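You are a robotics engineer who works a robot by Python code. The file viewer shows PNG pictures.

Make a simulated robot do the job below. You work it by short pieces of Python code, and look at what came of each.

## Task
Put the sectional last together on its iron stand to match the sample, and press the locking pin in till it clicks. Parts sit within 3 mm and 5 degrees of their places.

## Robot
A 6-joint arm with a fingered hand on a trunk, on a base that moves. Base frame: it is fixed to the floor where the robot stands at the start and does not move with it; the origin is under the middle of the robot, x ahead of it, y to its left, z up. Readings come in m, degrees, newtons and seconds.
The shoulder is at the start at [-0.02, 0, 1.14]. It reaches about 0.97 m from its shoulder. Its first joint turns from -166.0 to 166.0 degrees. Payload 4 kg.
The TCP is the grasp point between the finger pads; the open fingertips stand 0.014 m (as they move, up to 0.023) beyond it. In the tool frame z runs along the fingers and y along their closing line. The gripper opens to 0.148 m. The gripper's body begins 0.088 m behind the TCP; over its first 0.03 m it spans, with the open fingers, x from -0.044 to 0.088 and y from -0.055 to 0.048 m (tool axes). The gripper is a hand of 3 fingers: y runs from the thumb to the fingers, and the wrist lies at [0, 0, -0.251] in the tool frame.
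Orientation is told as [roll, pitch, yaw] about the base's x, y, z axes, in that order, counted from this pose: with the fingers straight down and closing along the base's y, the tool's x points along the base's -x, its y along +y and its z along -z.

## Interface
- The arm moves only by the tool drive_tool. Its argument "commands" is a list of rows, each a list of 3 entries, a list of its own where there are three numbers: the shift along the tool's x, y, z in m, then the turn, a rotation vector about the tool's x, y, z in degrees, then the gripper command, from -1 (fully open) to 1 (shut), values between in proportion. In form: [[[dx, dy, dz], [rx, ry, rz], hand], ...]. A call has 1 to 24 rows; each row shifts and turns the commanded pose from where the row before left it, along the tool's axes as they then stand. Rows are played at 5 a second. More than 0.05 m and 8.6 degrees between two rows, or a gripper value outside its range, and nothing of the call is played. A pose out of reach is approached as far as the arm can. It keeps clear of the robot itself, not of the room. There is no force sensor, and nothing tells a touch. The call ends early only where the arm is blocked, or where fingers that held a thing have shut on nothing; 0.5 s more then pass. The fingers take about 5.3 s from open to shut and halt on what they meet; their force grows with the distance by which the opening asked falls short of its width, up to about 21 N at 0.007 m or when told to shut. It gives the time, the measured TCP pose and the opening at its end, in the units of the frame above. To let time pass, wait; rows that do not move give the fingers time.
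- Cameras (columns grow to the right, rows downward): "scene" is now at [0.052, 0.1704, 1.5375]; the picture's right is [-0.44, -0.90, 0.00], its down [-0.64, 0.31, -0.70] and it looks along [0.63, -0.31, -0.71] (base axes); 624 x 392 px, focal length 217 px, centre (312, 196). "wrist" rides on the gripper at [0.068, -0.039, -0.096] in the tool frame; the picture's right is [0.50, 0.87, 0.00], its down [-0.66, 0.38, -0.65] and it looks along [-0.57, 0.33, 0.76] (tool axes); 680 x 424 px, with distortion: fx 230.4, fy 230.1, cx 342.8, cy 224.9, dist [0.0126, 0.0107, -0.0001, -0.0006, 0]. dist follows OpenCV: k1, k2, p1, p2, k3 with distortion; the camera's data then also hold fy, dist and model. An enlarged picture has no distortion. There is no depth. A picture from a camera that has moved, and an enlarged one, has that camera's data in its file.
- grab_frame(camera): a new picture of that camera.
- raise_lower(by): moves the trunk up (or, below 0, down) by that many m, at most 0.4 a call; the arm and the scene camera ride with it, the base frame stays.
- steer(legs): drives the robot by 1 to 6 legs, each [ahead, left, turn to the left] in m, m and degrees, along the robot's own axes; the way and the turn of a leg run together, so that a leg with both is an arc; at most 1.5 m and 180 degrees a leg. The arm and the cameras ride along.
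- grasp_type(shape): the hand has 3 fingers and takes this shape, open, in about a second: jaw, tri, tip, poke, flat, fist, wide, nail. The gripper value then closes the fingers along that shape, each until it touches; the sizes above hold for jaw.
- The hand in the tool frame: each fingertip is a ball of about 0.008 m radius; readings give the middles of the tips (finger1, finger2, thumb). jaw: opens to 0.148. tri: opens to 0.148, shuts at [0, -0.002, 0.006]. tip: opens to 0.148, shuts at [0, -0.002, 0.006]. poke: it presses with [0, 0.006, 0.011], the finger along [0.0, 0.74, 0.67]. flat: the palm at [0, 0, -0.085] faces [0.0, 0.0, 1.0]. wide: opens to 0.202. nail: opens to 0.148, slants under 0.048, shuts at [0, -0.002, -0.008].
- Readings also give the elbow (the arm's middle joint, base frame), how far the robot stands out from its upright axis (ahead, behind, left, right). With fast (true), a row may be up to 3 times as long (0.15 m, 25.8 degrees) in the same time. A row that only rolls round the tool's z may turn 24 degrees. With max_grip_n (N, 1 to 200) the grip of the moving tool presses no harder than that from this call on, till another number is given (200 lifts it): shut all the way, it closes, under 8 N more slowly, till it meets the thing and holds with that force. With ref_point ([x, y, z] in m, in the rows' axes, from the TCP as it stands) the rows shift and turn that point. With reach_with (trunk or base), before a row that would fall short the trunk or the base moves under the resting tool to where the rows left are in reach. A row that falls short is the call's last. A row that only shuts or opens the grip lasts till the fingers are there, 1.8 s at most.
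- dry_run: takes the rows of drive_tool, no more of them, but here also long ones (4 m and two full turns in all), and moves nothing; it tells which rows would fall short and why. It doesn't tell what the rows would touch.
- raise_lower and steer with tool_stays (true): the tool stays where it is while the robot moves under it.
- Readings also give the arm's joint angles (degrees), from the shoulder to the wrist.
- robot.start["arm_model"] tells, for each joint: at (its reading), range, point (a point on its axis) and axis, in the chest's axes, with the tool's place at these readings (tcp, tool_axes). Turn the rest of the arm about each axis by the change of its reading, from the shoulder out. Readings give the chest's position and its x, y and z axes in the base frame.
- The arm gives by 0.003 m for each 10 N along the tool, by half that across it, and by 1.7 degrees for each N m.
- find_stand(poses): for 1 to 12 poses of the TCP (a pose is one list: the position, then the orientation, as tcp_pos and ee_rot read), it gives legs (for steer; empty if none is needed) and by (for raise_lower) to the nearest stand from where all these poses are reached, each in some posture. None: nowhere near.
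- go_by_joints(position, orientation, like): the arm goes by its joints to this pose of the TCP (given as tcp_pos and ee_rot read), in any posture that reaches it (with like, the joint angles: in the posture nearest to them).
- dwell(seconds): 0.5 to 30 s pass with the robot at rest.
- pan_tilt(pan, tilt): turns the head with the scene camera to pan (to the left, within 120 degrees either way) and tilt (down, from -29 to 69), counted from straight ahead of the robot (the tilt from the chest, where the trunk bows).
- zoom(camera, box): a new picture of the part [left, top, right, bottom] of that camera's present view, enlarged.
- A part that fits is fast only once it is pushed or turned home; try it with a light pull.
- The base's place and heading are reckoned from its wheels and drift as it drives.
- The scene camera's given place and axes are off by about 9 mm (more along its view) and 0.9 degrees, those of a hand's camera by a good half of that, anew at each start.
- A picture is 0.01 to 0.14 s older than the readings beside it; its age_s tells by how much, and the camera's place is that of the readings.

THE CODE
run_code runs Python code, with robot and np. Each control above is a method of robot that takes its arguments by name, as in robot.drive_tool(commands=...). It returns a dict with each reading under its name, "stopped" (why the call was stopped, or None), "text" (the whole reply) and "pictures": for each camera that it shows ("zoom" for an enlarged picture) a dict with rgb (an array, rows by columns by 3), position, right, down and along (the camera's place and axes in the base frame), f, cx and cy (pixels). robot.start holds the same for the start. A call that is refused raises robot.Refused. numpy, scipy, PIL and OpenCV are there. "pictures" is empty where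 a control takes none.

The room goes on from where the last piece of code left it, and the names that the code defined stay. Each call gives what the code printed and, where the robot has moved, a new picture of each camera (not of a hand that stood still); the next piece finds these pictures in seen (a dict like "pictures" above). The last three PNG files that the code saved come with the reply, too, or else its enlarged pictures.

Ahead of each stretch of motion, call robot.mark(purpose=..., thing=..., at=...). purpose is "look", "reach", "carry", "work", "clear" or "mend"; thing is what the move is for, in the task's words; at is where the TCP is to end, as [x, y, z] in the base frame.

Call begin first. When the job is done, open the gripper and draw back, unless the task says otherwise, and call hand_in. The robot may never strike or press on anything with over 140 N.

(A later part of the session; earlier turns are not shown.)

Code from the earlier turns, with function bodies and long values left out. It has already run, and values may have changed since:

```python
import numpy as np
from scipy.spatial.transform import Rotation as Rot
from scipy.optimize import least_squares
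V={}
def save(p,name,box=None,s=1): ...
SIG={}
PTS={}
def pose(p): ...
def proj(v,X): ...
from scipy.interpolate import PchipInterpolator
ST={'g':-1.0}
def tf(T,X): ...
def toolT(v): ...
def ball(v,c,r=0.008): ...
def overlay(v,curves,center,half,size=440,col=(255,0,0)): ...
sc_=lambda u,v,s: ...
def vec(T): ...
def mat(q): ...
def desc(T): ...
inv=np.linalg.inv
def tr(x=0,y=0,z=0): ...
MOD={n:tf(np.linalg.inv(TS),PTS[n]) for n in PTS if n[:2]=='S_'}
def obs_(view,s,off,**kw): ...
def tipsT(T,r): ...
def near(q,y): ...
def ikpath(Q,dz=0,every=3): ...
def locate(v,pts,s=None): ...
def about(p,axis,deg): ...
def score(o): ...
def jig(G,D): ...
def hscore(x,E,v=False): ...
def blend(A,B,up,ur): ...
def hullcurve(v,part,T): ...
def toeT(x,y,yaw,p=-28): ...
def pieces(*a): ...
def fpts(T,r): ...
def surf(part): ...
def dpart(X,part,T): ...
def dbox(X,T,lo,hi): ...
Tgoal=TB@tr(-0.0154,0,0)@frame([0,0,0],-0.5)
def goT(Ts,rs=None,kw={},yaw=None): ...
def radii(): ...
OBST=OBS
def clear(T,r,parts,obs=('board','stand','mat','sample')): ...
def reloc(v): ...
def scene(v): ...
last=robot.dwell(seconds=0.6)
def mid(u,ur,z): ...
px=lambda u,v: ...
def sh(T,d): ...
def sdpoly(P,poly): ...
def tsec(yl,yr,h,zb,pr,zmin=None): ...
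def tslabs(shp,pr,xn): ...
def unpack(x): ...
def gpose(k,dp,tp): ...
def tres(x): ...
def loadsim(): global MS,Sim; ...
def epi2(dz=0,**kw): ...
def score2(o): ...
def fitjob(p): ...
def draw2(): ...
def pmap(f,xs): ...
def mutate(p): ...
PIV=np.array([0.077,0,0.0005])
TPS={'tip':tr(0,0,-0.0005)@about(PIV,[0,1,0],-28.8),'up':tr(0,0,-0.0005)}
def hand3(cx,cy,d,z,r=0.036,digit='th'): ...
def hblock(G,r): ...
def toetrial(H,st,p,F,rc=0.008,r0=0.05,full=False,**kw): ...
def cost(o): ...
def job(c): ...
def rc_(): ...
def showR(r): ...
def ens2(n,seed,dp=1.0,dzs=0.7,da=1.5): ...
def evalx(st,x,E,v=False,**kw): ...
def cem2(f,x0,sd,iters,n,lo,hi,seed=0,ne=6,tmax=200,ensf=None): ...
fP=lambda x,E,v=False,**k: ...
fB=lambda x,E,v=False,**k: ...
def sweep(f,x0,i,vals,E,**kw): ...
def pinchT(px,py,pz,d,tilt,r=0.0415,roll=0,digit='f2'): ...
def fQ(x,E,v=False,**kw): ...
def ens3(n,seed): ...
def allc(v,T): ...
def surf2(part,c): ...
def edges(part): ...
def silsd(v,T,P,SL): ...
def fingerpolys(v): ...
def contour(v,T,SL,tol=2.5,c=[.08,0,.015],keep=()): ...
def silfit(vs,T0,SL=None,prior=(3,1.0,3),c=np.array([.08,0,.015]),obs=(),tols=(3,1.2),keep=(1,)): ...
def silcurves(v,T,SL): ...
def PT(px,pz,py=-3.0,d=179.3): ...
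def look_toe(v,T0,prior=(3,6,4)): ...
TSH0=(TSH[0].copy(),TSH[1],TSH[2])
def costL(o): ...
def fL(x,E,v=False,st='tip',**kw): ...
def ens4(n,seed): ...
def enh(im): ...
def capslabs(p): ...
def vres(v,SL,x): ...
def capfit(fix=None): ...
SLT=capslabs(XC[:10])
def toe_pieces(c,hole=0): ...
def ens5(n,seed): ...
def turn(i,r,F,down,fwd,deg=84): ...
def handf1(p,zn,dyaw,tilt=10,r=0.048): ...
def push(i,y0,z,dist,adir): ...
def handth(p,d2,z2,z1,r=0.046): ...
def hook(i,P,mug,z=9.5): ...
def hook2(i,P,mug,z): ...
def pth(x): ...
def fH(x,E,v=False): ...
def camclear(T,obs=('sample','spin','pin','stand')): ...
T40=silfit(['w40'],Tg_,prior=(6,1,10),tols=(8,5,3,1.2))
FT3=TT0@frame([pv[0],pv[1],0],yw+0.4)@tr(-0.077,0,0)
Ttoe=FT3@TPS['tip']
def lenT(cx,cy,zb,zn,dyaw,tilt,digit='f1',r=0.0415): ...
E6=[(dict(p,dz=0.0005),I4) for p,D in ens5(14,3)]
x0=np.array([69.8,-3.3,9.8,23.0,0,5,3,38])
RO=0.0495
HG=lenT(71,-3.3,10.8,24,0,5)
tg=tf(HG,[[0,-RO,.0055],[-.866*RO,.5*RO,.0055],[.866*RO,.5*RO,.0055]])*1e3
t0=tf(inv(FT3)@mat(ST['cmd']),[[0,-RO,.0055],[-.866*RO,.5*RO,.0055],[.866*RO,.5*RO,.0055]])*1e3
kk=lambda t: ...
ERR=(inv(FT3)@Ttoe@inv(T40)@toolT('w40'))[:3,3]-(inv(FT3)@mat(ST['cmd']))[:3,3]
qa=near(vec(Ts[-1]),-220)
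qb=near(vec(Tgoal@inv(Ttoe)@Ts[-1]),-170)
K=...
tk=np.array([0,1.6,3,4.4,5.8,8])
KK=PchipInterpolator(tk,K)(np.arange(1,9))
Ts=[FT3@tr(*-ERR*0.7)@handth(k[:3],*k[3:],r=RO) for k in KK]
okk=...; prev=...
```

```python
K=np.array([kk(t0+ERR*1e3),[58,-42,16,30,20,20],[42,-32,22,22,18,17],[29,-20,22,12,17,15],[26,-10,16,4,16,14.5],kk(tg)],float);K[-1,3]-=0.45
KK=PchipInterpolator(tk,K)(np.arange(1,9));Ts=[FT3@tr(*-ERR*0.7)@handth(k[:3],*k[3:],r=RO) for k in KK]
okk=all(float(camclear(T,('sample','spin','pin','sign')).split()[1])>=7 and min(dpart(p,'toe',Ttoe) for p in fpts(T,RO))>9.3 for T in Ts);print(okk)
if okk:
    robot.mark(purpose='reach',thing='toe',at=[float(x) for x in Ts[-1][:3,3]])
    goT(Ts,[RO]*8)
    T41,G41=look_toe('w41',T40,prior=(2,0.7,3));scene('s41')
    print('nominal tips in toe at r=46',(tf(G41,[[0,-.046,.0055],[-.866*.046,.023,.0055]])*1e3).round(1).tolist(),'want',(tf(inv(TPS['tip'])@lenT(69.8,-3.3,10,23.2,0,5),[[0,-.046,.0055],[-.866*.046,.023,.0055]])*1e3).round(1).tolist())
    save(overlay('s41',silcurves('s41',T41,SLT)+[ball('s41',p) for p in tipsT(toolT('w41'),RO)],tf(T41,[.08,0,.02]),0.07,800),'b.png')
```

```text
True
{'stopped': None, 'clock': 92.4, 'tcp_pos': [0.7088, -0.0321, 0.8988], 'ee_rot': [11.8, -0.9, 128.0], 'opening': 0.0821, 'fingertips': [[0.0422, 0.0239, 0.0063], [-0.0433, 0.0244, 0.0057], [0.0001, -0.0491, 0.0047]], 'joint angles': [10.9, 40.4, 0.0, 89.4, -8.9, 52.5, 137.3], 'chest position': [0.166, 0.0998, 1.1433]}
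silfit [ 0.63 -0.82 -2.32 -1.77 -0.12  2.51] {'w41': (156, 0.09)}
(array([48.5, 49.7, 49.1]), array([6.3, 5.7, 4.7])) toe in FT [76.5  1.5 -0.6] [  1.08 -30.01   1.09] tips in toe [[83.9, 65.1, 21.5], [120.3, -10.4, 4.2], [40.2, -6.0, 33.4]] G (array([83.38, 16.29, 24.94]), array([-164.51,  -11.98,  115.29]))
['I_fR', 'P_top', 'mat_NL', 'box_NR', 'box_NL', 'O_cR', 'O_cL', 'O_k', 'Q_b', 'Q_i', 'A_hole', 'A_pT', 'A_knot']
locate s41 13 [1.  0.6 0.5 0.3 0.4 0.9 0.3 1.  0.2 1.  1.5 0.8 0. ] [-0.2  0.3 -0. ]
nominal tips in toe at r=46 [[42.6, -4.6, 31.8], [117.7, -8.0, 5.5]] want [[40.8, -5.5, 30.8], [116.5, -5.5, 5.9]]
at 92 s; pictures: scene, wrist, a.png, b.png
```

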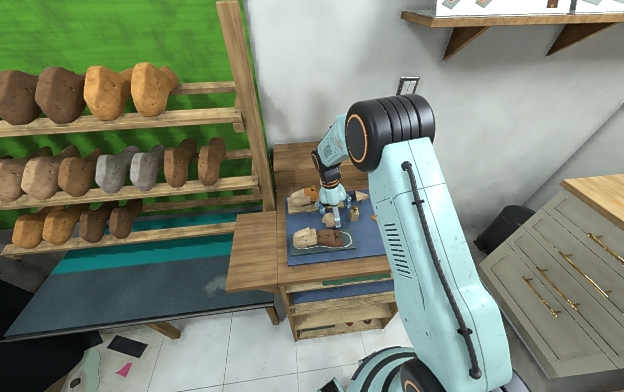

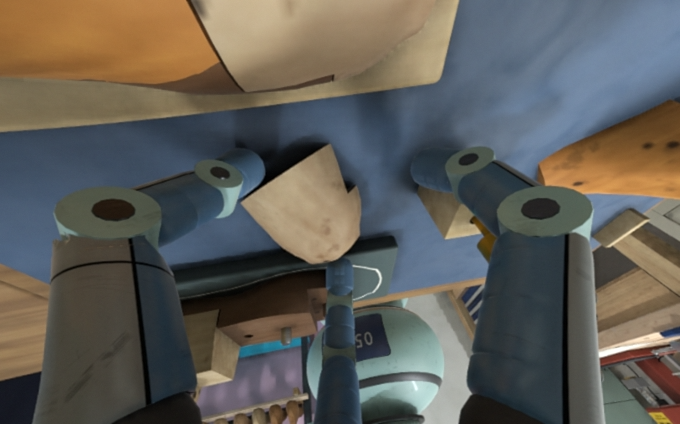

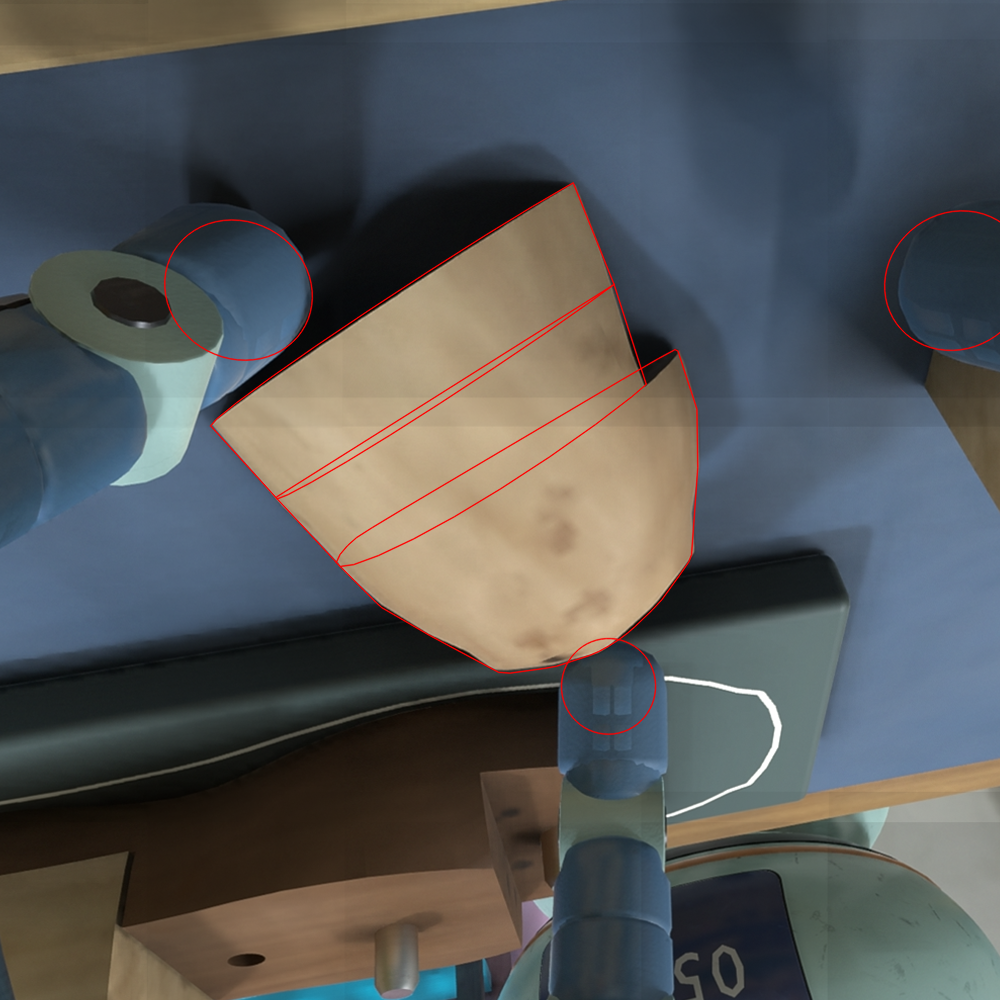

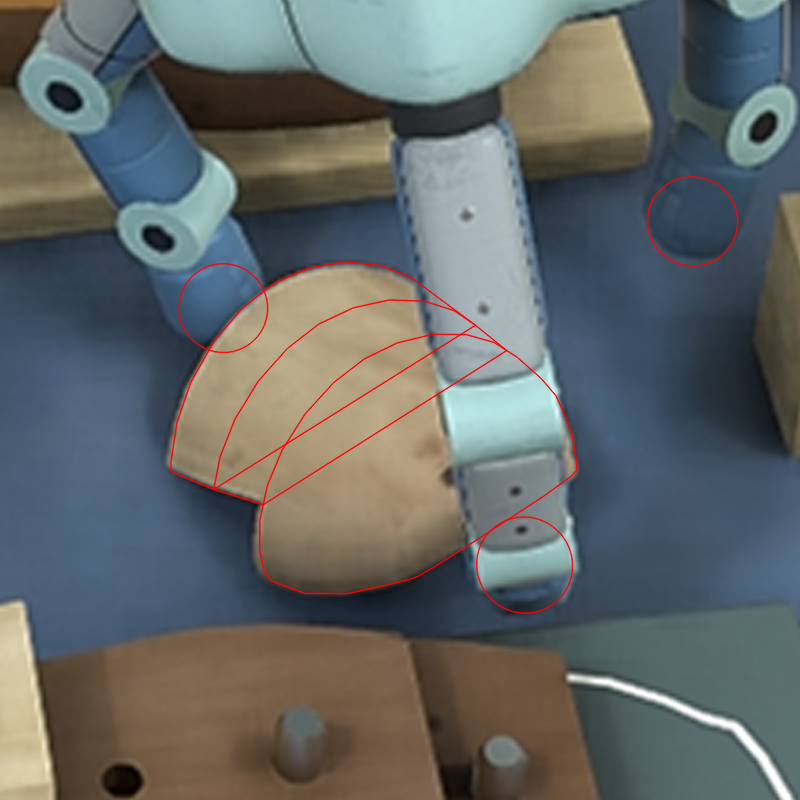

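```python
T41b=silfit(['w41'],FT3@tr(0,0.001,0)@about(PIV,[0,0,1],0.5)@about(PIV,[1,0,0],-0.3)@about(PIV,[0,1,0],-30),prior=(3,0.15,2));Gb=inv(T41b)@toolT('w41')
t_=tf(about(PIV,[0,1,0],-30)@Gb,[[0,-.046,.0055],[-.866*.046,.023,.0055]])*1e3-[0,0,0.5];print(t_.round(1))
dzn=24.1-0.5*(t_[1,2]+24.7);dzb=8.6-0.5*(t_[0,2]+9.9);print(dzn,dzb)
pc=np.array([0.07,-0.005,0.017]);D=tr(-0.0012,0.0008,(dzn+dzb)/2e3)@about(pc,[0,0,1],1.7)@about(pc,[0,1,0],-np.degrees((dzn-dzb)/78))
C1=FT3@D@inv(FT3)@mat(ST['cmd'])
goT([C1,C1,C1,C1,C1],[RO,RO,0.038,0.038,0.038],kw=dict(max_grip_n=3))
T42,G42=look_toe('w42',T41,prior=(3,6,4))
```

```text
silfit [ 0.25 -0.19 -1.42 -0.12  0.03  0.86] {'w41': (155, 0.11)}
[[ 31.3  -4.8  10.2]
 [109.6  -8.1  24.8]]
-0.6676131508440228 -1.4270818618834884
{'stopped': None, 'clock': 94.4, 'tcp_pos': [0.7106, -0.0324, 0.8966], 'ee_rot': [12.1, -1.3, 129.4], 'opening': 0.0661, 'fingertips': [[0.0294, 0.0175, 0.0045], [-0.0361, 0.0224, 0.0062], [0.0002, -0.0415, 0.006]], 'joint angles': [10.8, 41.0, 0.0, 88.5, -8.9, 53.0, 135.7], 'chest position': [0.1661, 0.0998, 1.1433]}
silfit [-0.13 -1.29  1.26  0.85 -3.48 -0.24] {'w42': (153, 0.16)}
(array([34.2, 42.5, 41.5]), array([4.5, 6.2, 6. ])) toe in FT [76.   2.7  0.4] [  0.8  -26.43   0.98] tips in toe [[81.4, 49.7, 22.4], [115.1, -4.7, 7.4], [44.2, -4.4, 27.0]] G (array([81.17, 15.3 , 24.56]), array([-168.48,  -10.92,  117.69]))
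at 94 s; pictures: scene, wrist, a.png
```

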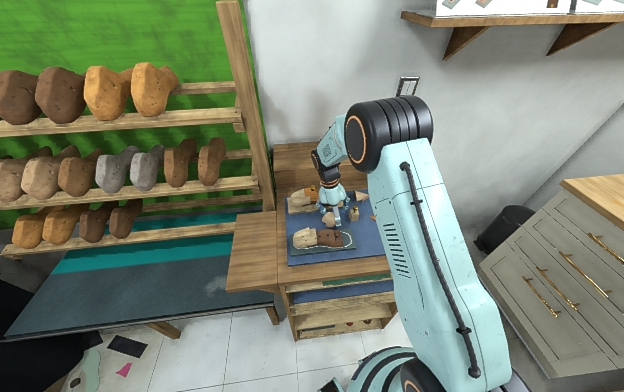

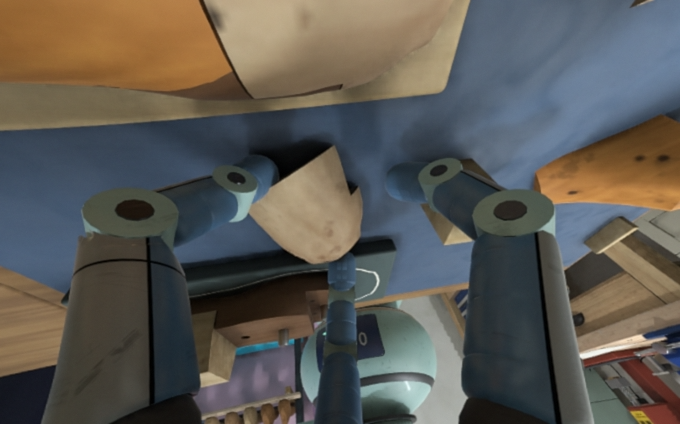

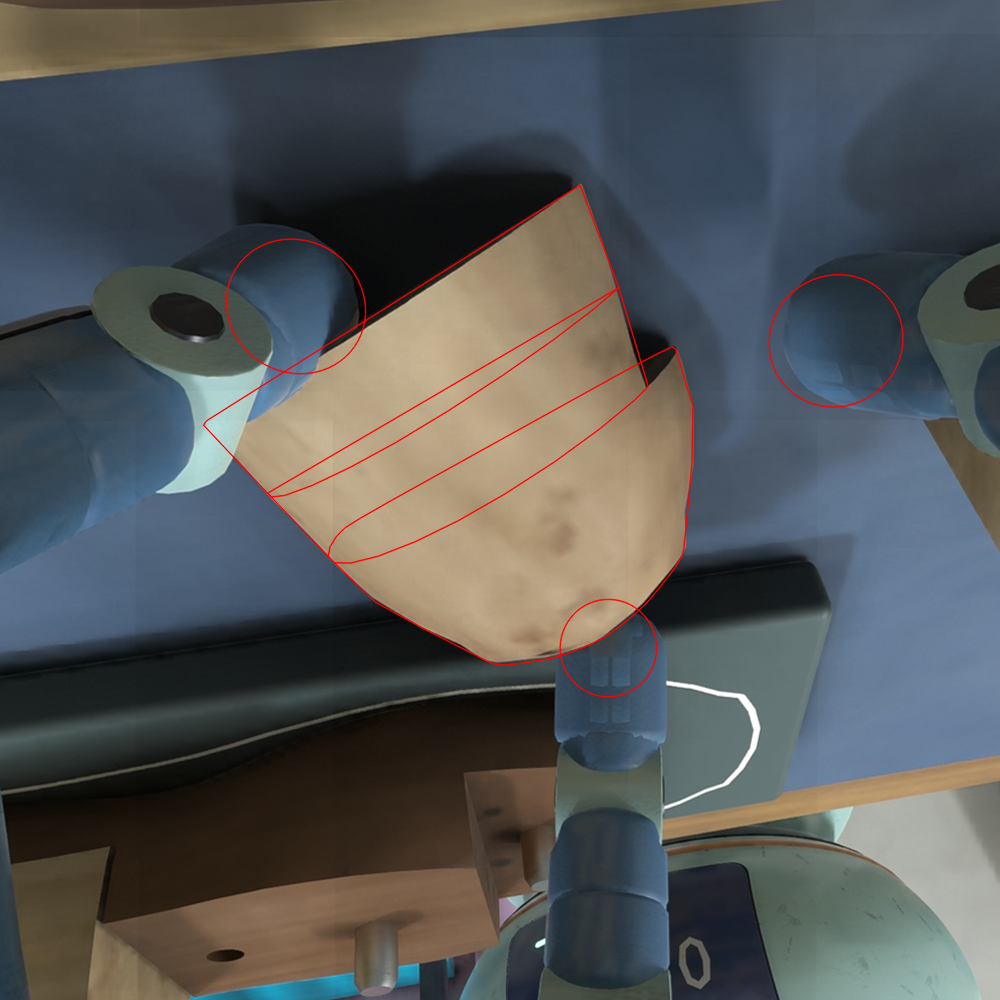

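```python
C0=mat(ST['cmd'])
robot.mark(purpose='carry',thing='toe',at=[float(x) for x in (tr(0,0,0.009)@Tgoal@G42)[:3,3]])
goT([sh(C0,[0,0,z]) for z in(0.001,0.004,0.007,0.009)])
T43,G43=look_toe('w43',tr(0,0,0.007)@T42)
scene('s43');save(overlay('s43',silcurves('s43',T43,SLT),tf(T43,[.08,0,.02]),0.07,800),'b.png')
```

```text
{'stopped': None, 'clock': 95.5, 'tcp_pos': [0.7114, -0.0324, 0.9059], 'ee_rot': [12.1, -1.3, 129.4], 'opening': 0.0661, 'fingertips': [[0.0294, 0.0175, 0.0045], [-0.0359, 0.0222, 0.0063], [0.0002, -0.0415, 0.006]], 'joint angles': [10.8, 40.0, 0.0, 88.5, -8.8, 54.0, 135.5], 'chest position': [0.166, 0.0998, 1.1433]}
silfit [ 2.7   0.49  3.28 -1.29 -0.15  0.1 ] {'w43': (168, 0.11)}
(array([34.2, 42.2, 41.5]), array([4.5, 6.3, 6. ])) toe in FT [73.2  2.9 10.7] [  2.25 -26.5    0.44] tips in toe [[81.5, 49.9, 20.2], [115.3, -4.5, 6.3], [44.8, -4.5, 26.0]] G (array([81.58, 15.47, 23.15]), array([-167.82,   -9.85,  118.13]))
['I_fR', 'P_top', 'mat_NL', 'box_NR', 'box_NL', 'O_cR', 'O_cL', 'O_k', 'Q_b', 'Q_i', 'A_hole', 'A_pT', 'A_knot']
locate s43 13 [1.  0.5 0.5 0.2 0.4 0.8 0.3 0.7 0.2 1.  1.4 0.9 0. ] [-0.1  0.3 -0. ]
at 96 s; pictures: scene, wrist, a.png, b.png
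```

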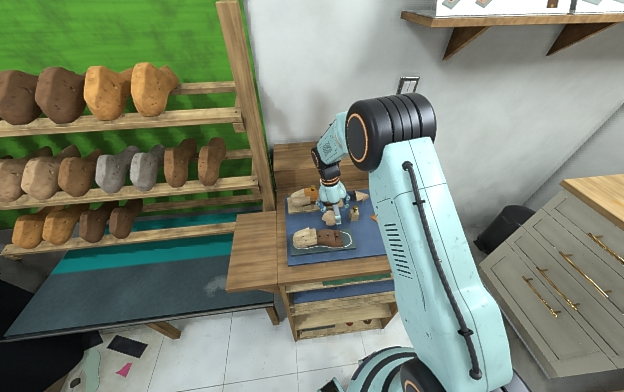

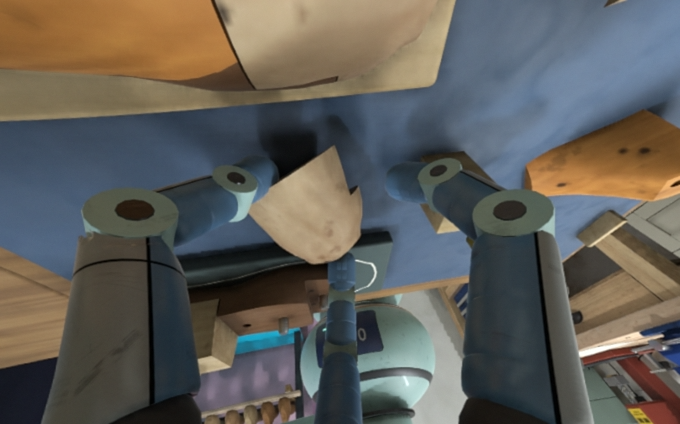

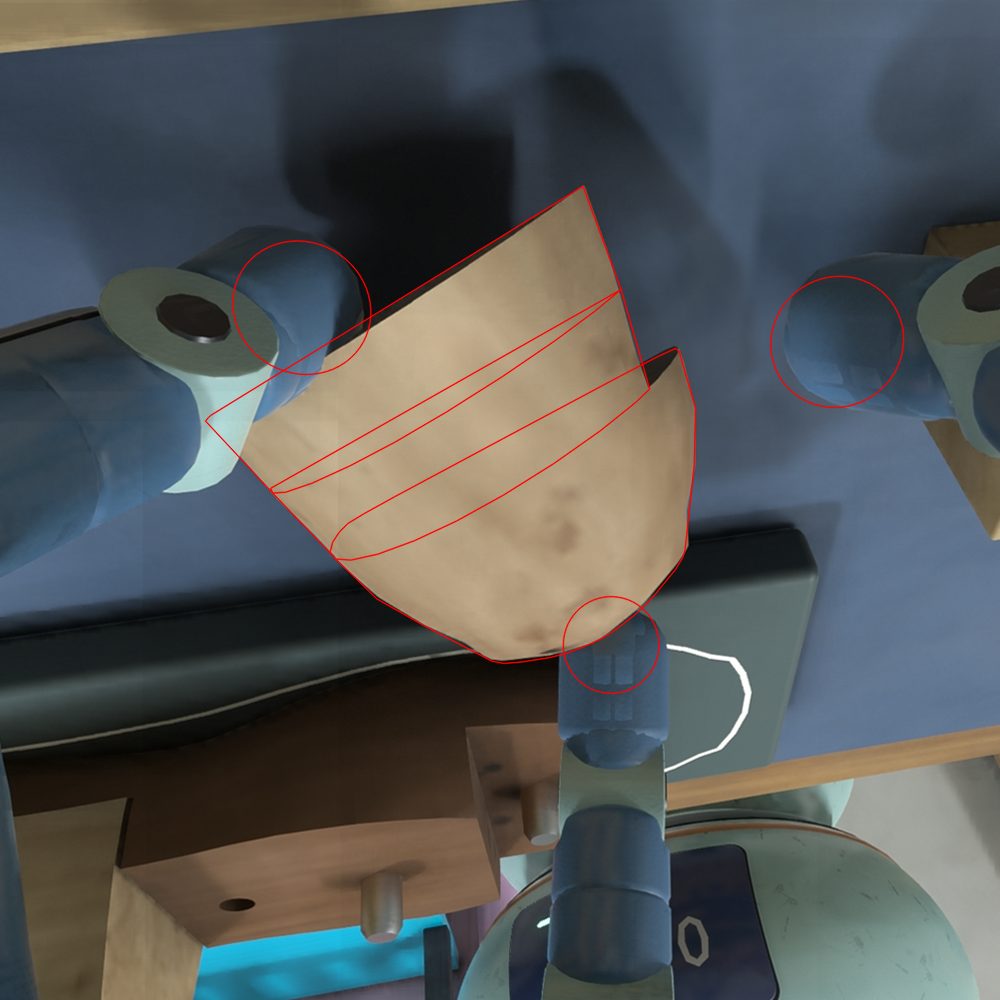

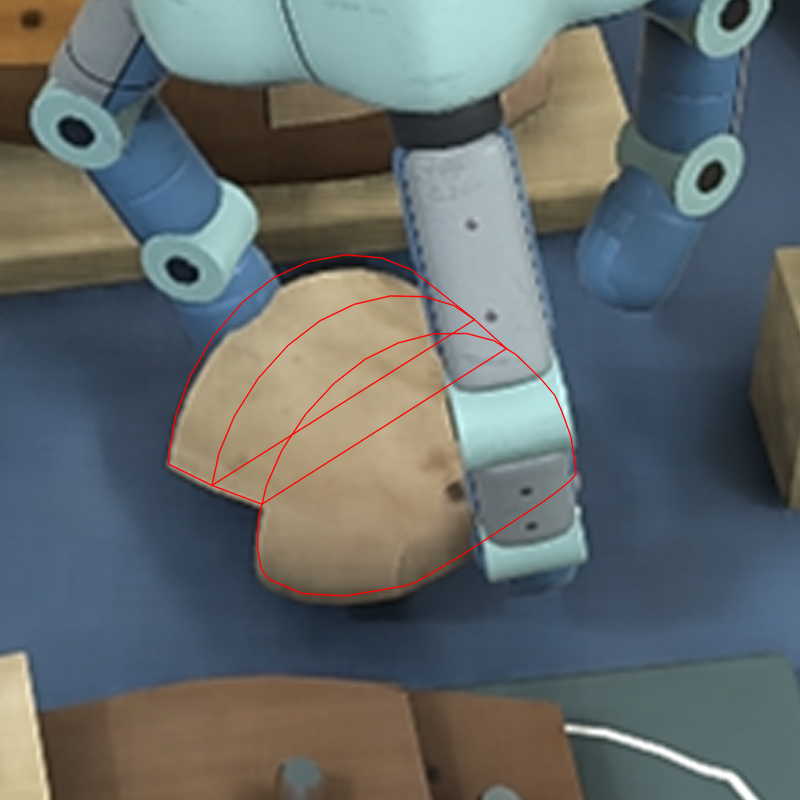

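```python
GT=blend(G42,G43,0.4,0.4)
P0=mat(ST['cmd'])@inv(GT);P1=Tgoal@tr(0.001,0,0.0155)
cpt=np.array([0.078,-0.003,0.014]);c0=tf(P0,cpt);c1=tf(P1,cpt)
def toepose(u):
    s=u*u*(3-2*u);uh=np.clip((u-0.12)/0.88,0,1);sh_=uh*uh*(3-2*uh);ur=np.clip(u/0.92,0,1);sr=ur*ur*(3-2*ur)
    T=blend(P0,P1,0,sr);c=c0+(c1-c0)*sh_;c[2]=PchipInterpolator([0,0.1,0.45,0.75,1],[c0[2],c0[2]+0.005,c1[2]+0.005,c1[2]+0.005,c1[2]])(u);T[:3,3]=c-T[:3,:3]@cpt;return T
Ps=[toepose(u) for u in np.linspace(0,1,23)[1:]];Ts=[P@GT for P in Ps];XT_=np.concatenate(SLT);prev=mat(ST['cmd'])
OBST['pegs']=lambda X:min(dbox(X,Tgoal,[24,-4,0],[31.6,4,38.8]),dbox(X,Tgoal,[57,-4,0],[64.5,4,25.2]))
for i,(P,T) in enumerate(zip(Ps,Ts)):
    X=tf(P,XT_);a=np.degrees(Rot.from_matrix(prev[:3,:3].T@T[:3,:3]).magnitude());prev=T
    if i%2: print('%.1f'%a,clear(T,[.034,.042,.0415],[('sole',Tgoal)],obs=('stand','pin','pegs')),camclear(T),'| toe: stand %.0f sole %.0f peg %.0f'%(OBST['stand'](X),dpart(X,'sole',Tgoal),dpart(PTS['A_pT'][None],'toe',P)))
ikpath([near(vec(T),-200) for T in Ts]);
```

```text
1.3 sole[84, 22, 75] stand 17 pin 13 pegs 39 cam 35 body 48 | toe: stand 16 sole 21 peg 53
2.8 sole[86, 24, 73] stand 22 pin 16 pegs 42 cam 36 body 55 | toe: stand 18 sole 22 peg 51
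3.9 sole[85, 25, 66] stand 26 pin 17 pegs 43 cam 39 body 65 | toe: stand 19 sole 18 peg 45
4.5 sole[82, 26, 55] stand 29 pin 19 pegs 42 cam 47 body 67 | toe: stand 20 sole 13 peg 37
4.8 sole[75, 25, 41] stand 29 pin 22 pegs 40 cam 58 body 66 | toe: stand 22 sole 5 peg 26
4.8 sole[65, 26, 25] stand 26 pin 26 pegs 39 cam 73 body 64 | toe: stand 21 sole 5 peg 13
4.3 sole[54, 28, 12] stand 24 pin 30 pegs 26 cam 91 body 64 | toe: stand 20 sole 6 peg 5
3.5 sole[44, 30, 10] stand 22 pin 34 pegs 12 cam 109 body 67 | toe: stand 20 sole 6 peg 11
2.3 sole[35, 32, 11] stand 20 pin 37 pegs 6 cam 106 body 69 | toe: stand 20 sole 5 peg 10
0.7 sole[29, 32, 9] stand 17 pin 38 pegs 7 cam 102 body 71 | toe: stand 18 sole 4 peg 8
0.0 sole[25, 32, 7] stand 15 pin 37 pegs 7 cam 100 body 70 | toe: stand 15 sole 2 peg 6
[[11, 40, 89, -9, 54, 135], [11, 37, 92, -7, 51, 128], [13, 33, 97, -4, 45, 114], [15, 29, 104, 4, 39, 93], [18, 26, 110, 16, 34, 67], [21, 25, 115, 27, 34, 44], [23, 24, 118, 33, 34, 31], [23, 24, 119, 35, 33, 28], [23, 24, 119, 35, 33, 28]]
at 96 s; pictures: none, as the robot has not moved
```

```python
goT(Ts)
T44,G44=look_toe('w44',Ps[-1],prior=(2,1.5,1.5))
scene('s44');save(overlay('s44',silcurves('s44',T44,SLT),tf(T44,[.07,0,.02]),0.07,900),'b.png');save(V['w44'],'c.png',None,0.6)
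```

```text
{'stopped': None, 'clock': 100.2, 'tcp_pos': [0.6321, -0.0104, 0.929], 'ee_rot': [-11.6, 10.5, -171.6], 'opening': 0.0663, 'fingertips': [[0.0294, 0.0175, 0.0045], [-0.0379, 0.0222, 0.0063], [0.0002, -0.0415, 0.006]], 'joint angles': [23.2, 24.0, 0.0, 118.4, 34.0, 33.4, 28.8], 'chest position': [0.166, 0.0998, 1.1433]}
silfit [ 1.91  2.37  5.22  1.44 -0.88 -3.02] {'w44': (167, 0.15)}
(array([34.2, 43.9, 41.5]), array([4.5, 6.3, 6. ])) toe in FT [152.6 -29.6  36.1] [ 0.3   1.66 58.94] tips in toe [[81.3, 48.1, 16.8], [119.1, -6.1, 3.3], [47.1, -8.0, 21.1]] G (array([82.88, 13.74, 19.52]), array([-169.62,   -9.29,  121.16]))
['I_hole', 'I_knot', 'I_fL', 'I_fR', 'I_tR', 'mat_NL', 'mat_NR', 'O_cR', 'O_k', 'A_hole', 'A_pI']
locate s44 11 [0.5 0.5 0.1 2.1 0.2 0.7 6.  0.7 1.5 1.1 0.2] [-0.2  0.3  0.3]
at 100 s; pictures: scene, wrist, a.png, b.png, c.png
```

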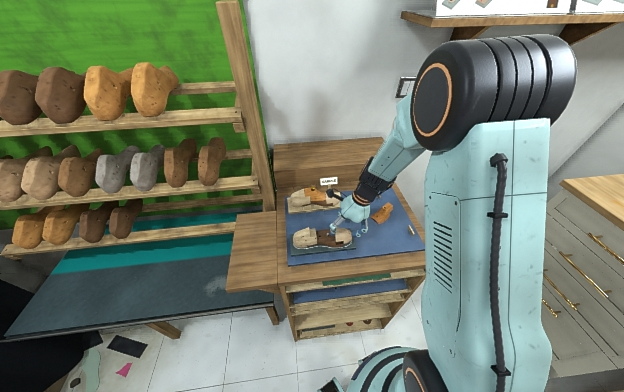

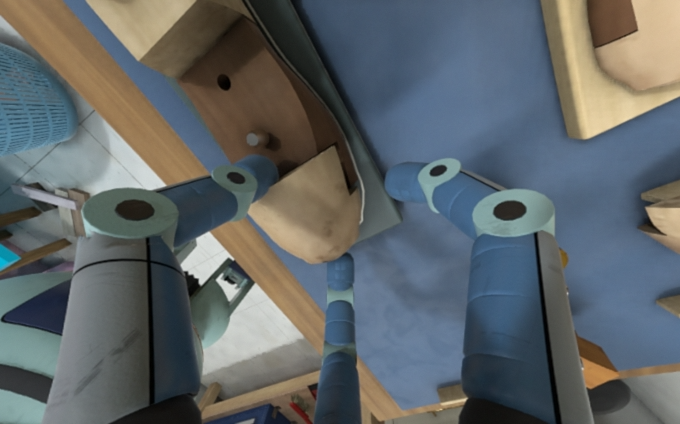

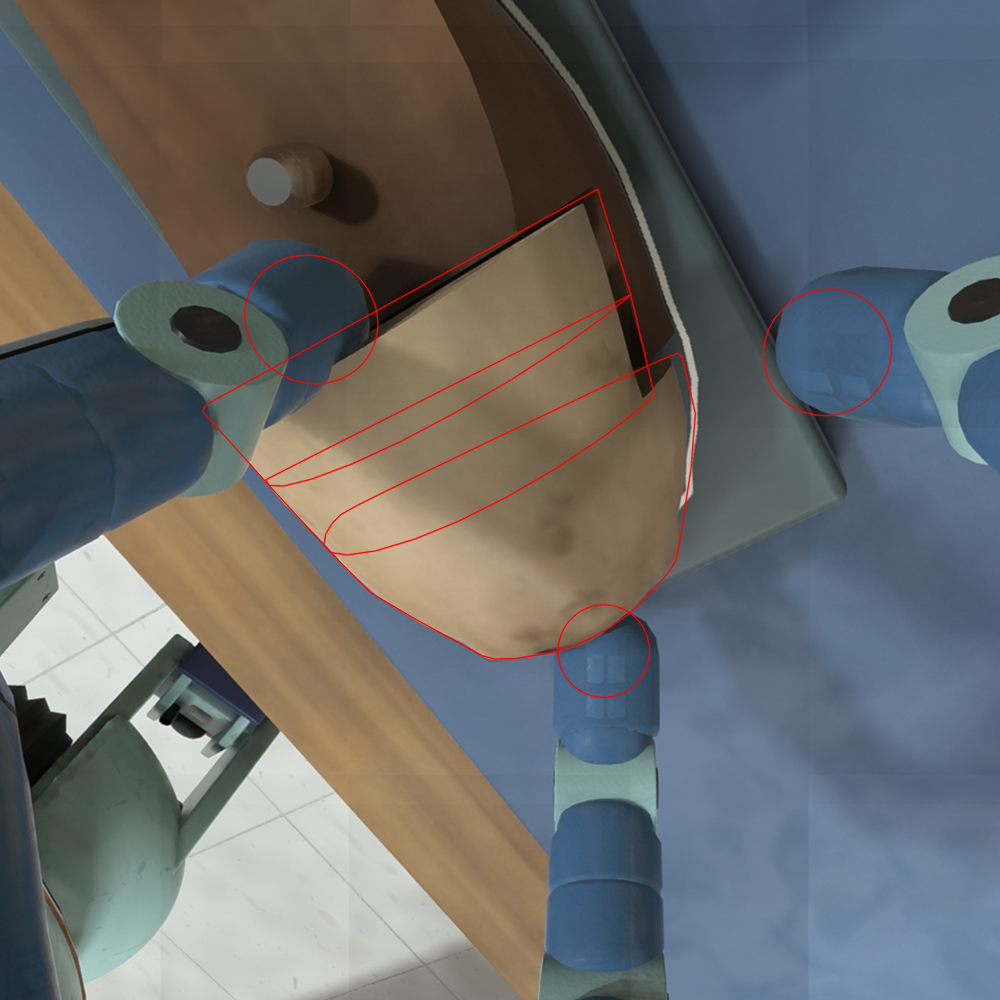

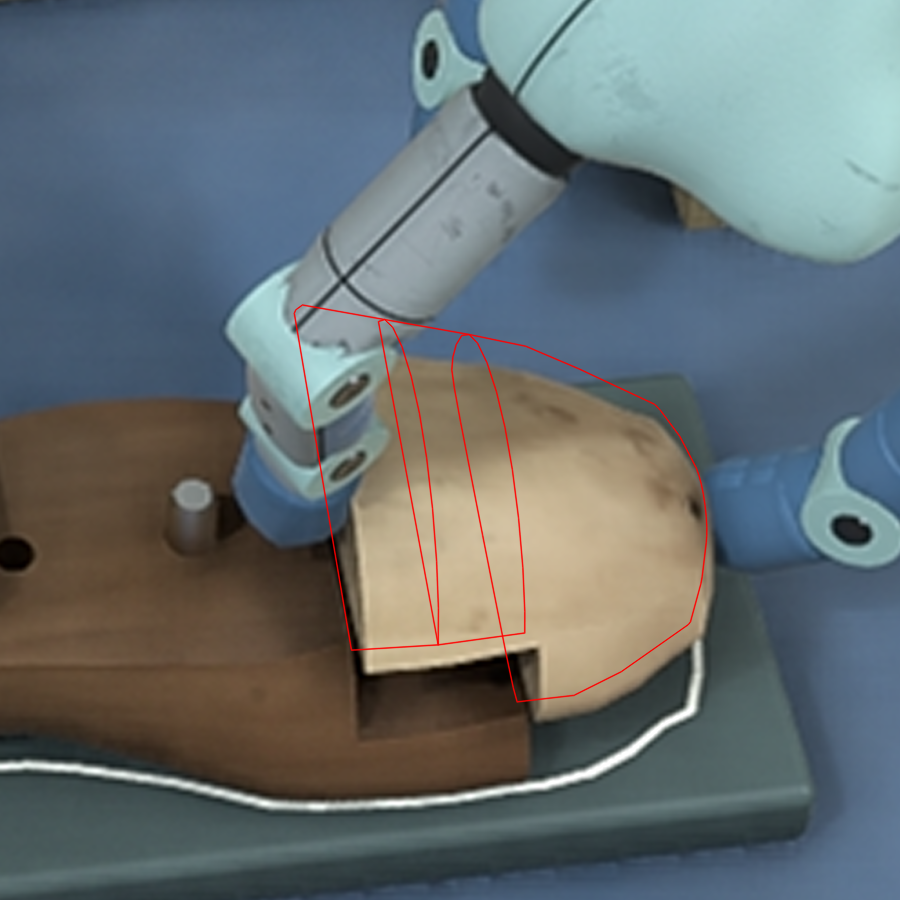

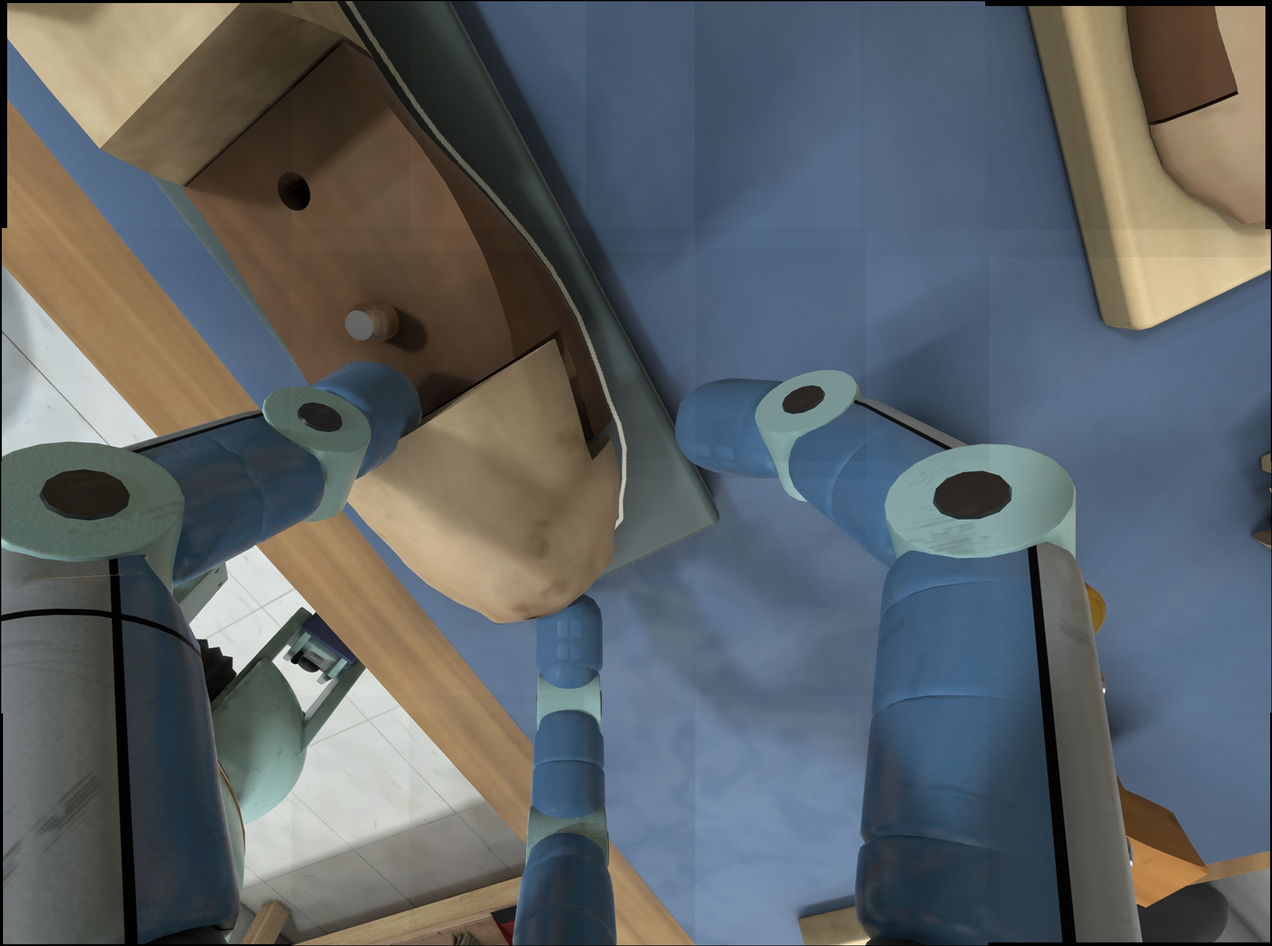

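```python
save(V['w44'],'a.png',(540,460,1100,1080),2);save(V['s44'],'b.png',(230,310,490,490),6);save(V['w44'],'c.png',(120,20,720,620),1.6)
for n in ['A_hole','A_pI','A_mL']: print(n,((proj('w44',PTS[n])-(120,20))*1.6).round(),((proj('s44',PTS[n])-(230,310))*6).round())
print({n:(MOD[n]*1e3).round(1).tolist() for n in MOD if n[0]=='S'})
```

```text
A_hole [592. 457.] [235. 457.]
A_pI [767. 816.] [531. 360.]
A_mL [732.  62.] [ 77. 263.]
{'S_hole': [0.0, 0.0, 28.0], 'S_pH': [-28.9, 0.0, 35.7], 'S_pI': [27.9, 0.0, 38.8], 'S_pT': [60.9, 0.0, 25.3], 'S_hR': [-45.7, -23.5, 14.1], 'S_hL': [-45.2, 23.8, 15.0], 'S_mR': [-12.1, -20.2, 28.2], 'S_mL': [-12.3, 24.1, 28.2], 'S_fR': [49.7, -31.9, 16.2], 'S_knot': [73.8, -23.2, 15.3], 'S_fL': [49.1, 30.2, 16.7], 'S_tL': [76.5, 25.8, 14.3], 'S_k2': [52.1, -11.4, 15.1], 'S_k3': [52.7, 13.4, 15.3], 'S_k4': [-28.6, -19.6, 14.6]}
at 100 s; pictures: a.png, b.png, c.png
```

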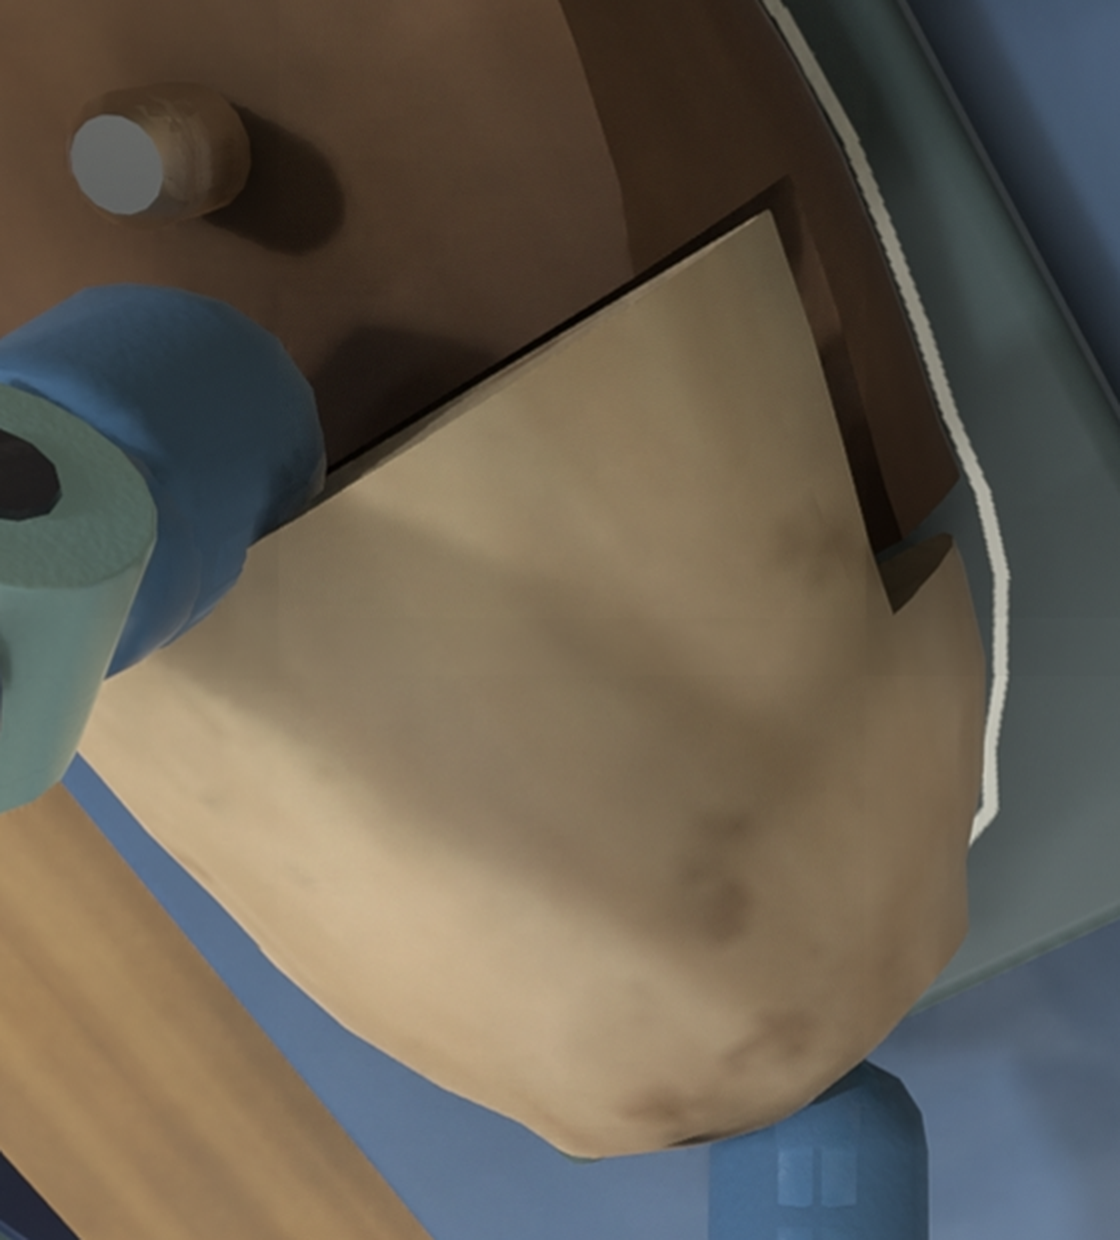

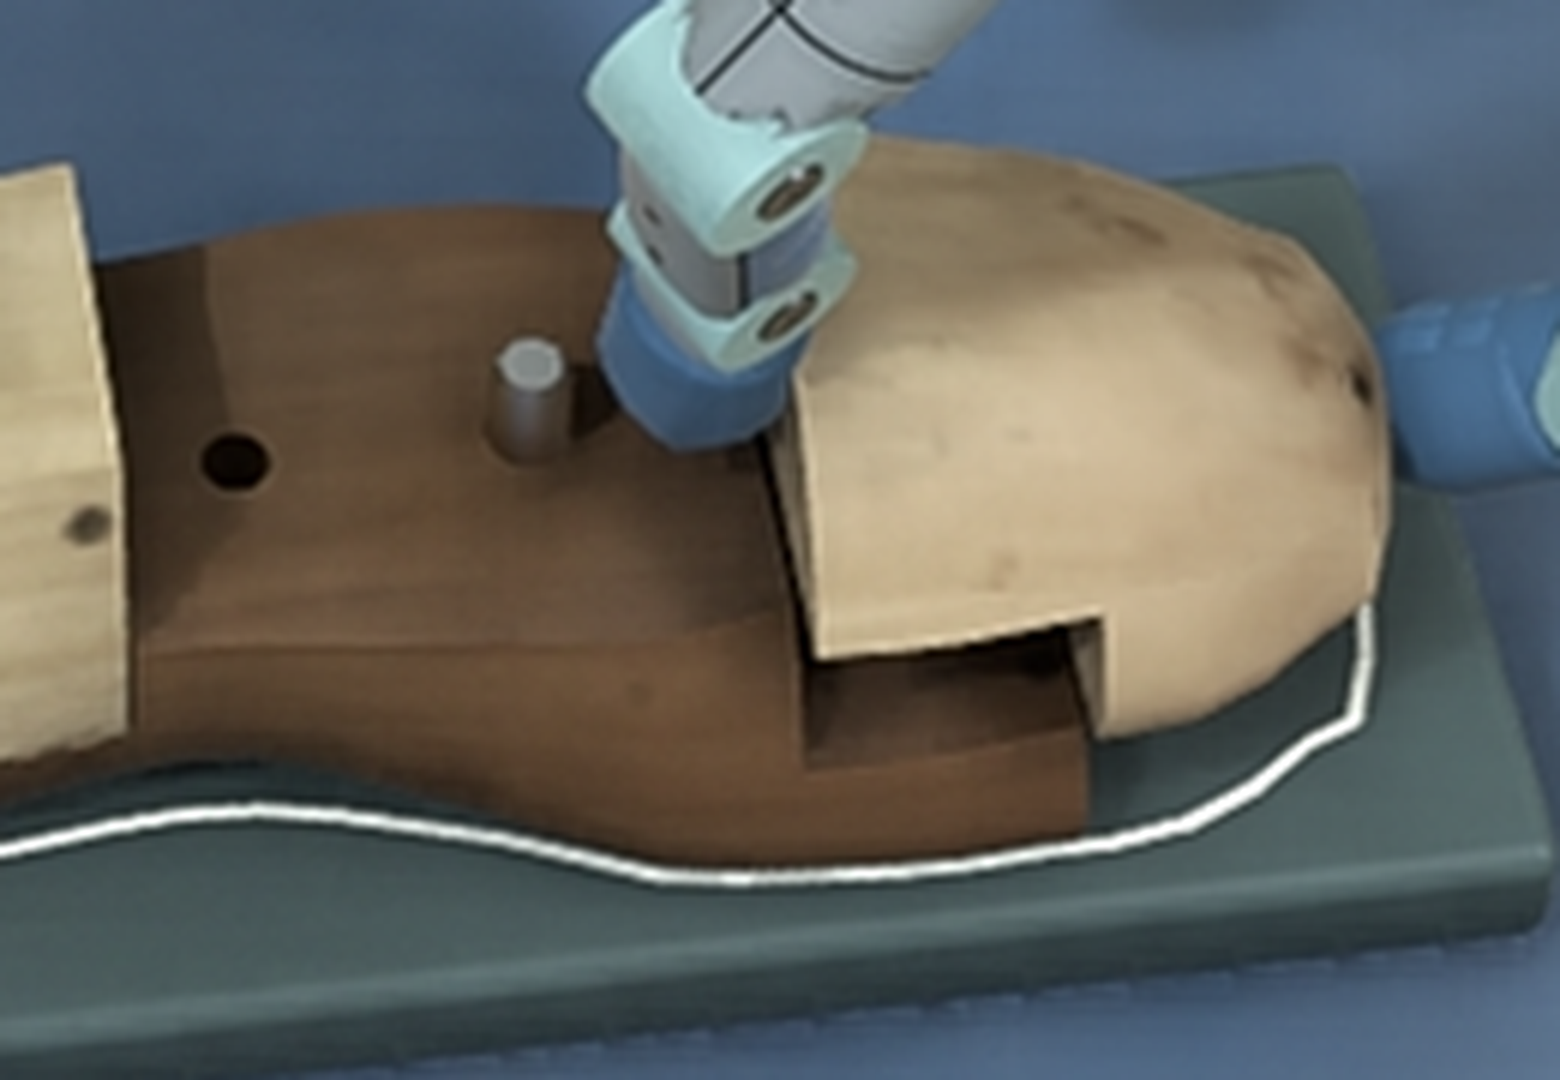

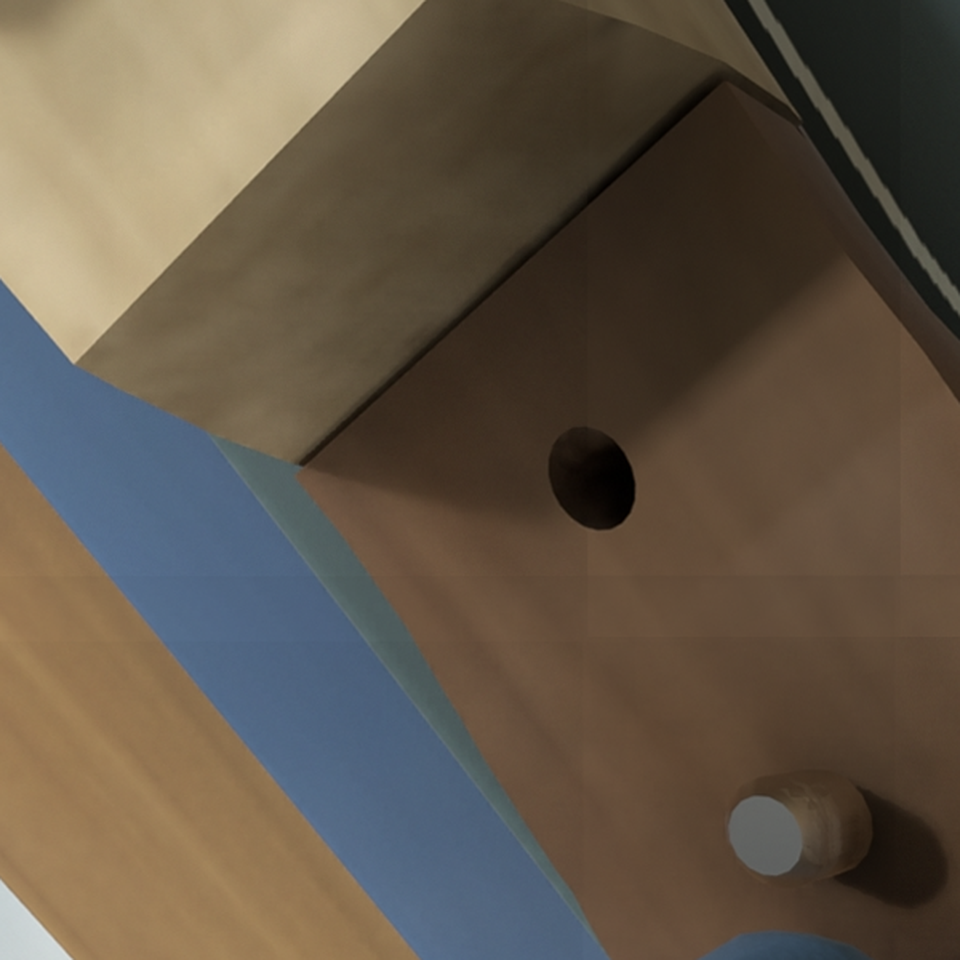

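```python
s0_=tsec(*TSH0[0][:,0],TSH0[1],15.3);s2_=tsec(*TSH0[0][:,2],TSH0[1],15.3);yb=(s0_[:,0].max(),s0_[:,0].min());yi=(s2_[:,0].max(),s2_[:,0].min());print(yb,yi)
MOD.update(t_bL=np.array([50.2,yb[0],15.3])*1e-3,t_bR=np.array([50.2,yb[1],15.3])*1e-3,t_iL=np.array([77,yi[0],15.3])*1e-3,t_iR=np.array([77,yi[1],15.3])*1e-3)
for n,p in dict(A_mR=(-12.25,-19.9,27.9),A_fL=(49.3,yb[0]+0.1,15.1),A_fR=(49.3,yb[1],15.1),A_tL=(76.1,yi[0]+0.2,15.1),A_tR=(76.1,yi[1]-0.1,15.1),A_mL=(-12.25,24.2,27.9)).items(): PTS[n]=tf(Tgoal,np.array(p)*1e-3);SIG[n]=0.0003
OA44=obs_('w44',1.6,(120,20),A_hole=(592,478),A_mL=(726,81),A_mR=(298,472))+obs_('w44',2,(540,460),A_pI=(117,165),A_fL=(789,175),A_tL=(902,540))
locate('w44',{n:u for _,n,u in OA44})
SA44=obs_('s44',6,(230,310),A_hole=(235,461),A_pI=(530,363),A_fR=(806,771),A_tR=(1086,727));locate('s44',{n:u for _,n,u in SA44})
O44=obs_('w44',2,(540,460),t_bL=(769,209),t_iL=(894,614))+obs_('s44',6,(230,310),t_bR=(818,659),t_iR=(1103,616),T_knot=(1361,385))
PX=lambda L,s,off:np.array([sc_(*u,s) for u in L])+off
C44={'w44':PX([(951,535),(965,575),(985,660),(980,770),(968,860),(968,925),(915,1012),(865,1060),(800,1110),(700,1143),(600,1158),(562,1153),(515,1118),(440,1083),(345,1025),(262,947),(170,852),(80,754),(500,370),(330,473),(640,287),(900,549)],2,(540,460)),
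     's44':PX([(1102,738),(1200,718),(1290,655),(1374,590),(1391,510),(1385,390),(1350,305),(1292,238),(1170,187),(1070,157),(900,135),(950,645),(765,440)],6,(230,310))}
def fitpose(O,C,T0,SL,c=np.array([.08,0,.015]),prior=(3,3,3)):
    cw=tf(T0,c);scv={v:V[v]['f']/np.linalg.norm(pose(v)[1]-cw)*1e-3 for v in set([o[0] for o in O])|set(C)}
    mk=lambda x:tr(*(x[:3]*1e-3))@about(cw,x[3:]/max(np.linalg.norm(x[3:]),1e-9),np.linalg.norm(x[3:]))@T0
    def res(x):
        T=mk(x);return np.concatenate([(proj(v,tf(T,MOD[n]))-u)/scv[v]/0.25 for v,n,u in O]+[silsd(v,T,P,SL)/scv[v]/0.35 for v,P in C.items()]+[x/np.array(prior)[[0,0,0,1,1,2]]])
    s=least_squares(res,np.zeros(6),loss='soft_l1',jac=lambda x:(lambda f0:np.array([(res(x+0.01*e)-f0)/0.01 for e in np.eye(6)]).T)(res(x)));print('res',s.fun[:-6].round(1).tolist());return mk(s.x)
T44=fitpose(O44,C44,Ps[-1],SLT);G44=inv(T44)@toolT('w44');HOLE=np.array([0.0607,0,0.0153])
print('hole',(tf(inv(Tgoal)@T44,HOLE)*1e3).round(2),desc(inv(Tgoal)@T44)[1],'tips',(tf(G44,last['fingertips'])*1e3).round(1).tolist(),desc(G44))
print('cmd vs seen',desc(inv(mat(ST['cmd']))@toolT('w44')))
save(np.concatenate([overlay(v,silcurves(v,T44,SLT),tf(T44,[.075,0,.02]),0.05,800) for v in('w44','s44')],1),'a.png')
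a,b=[V[v]['rgb'][540:1140,480:1120] for v in('w43','w44')];save(np.concatenate([a,b,(a//2+b//2)],1),'b.png')
```

```text
(np.float64(31.095462469207597), np.float64(-32.2158155138776)) (np.float64(25.389094120974352), np.float64(-30.618283439535244))
locate w44 6 [0.1 0.6 1.5 0.6 0.3 1.9] [1.3 0.5 0.2]
locate s44 4 [0.2 0.2 0.3 0.2] [-0.1 -0.1 -0. ]
res [0.9, -1.2, 2.2, -2.4, 0.8, 1.2, -0.0, 1.0, -0.3, 2.2, -0.4, 0.2, 0.1, -0.1, -0.7, 0.7, 0.6, -0.2, 0.3, -0.9, -0.6, 0.8, -1.3, -0.5, -1.1, -0.8, -0.2, -0.2, 0.3, 0.4, -0.2, 0.2, 0.9, 0.9, -0.5, 0.3, 0.7, 0.2, 0.4, -0.2, 0.4, -0.9, -1.4, -0.6, 0.7]
hole [60.05  0.39 31.54] [-1.97  0.25 -0.41] tips [[81.3, 49.7, 23.4], [116.4, -5.5, 6.8], [44.8, -5.0, 26.4]] (array([81.47, 15.23, 24.75]), array([-169.5 ,  -12.07,  118.69]))
cmd vs seen (array([ 1.14, -1.13, -0.45]), array([-0.06, -0.06, -0.18]))
at 100 s; pictures: a.png, b.png
```

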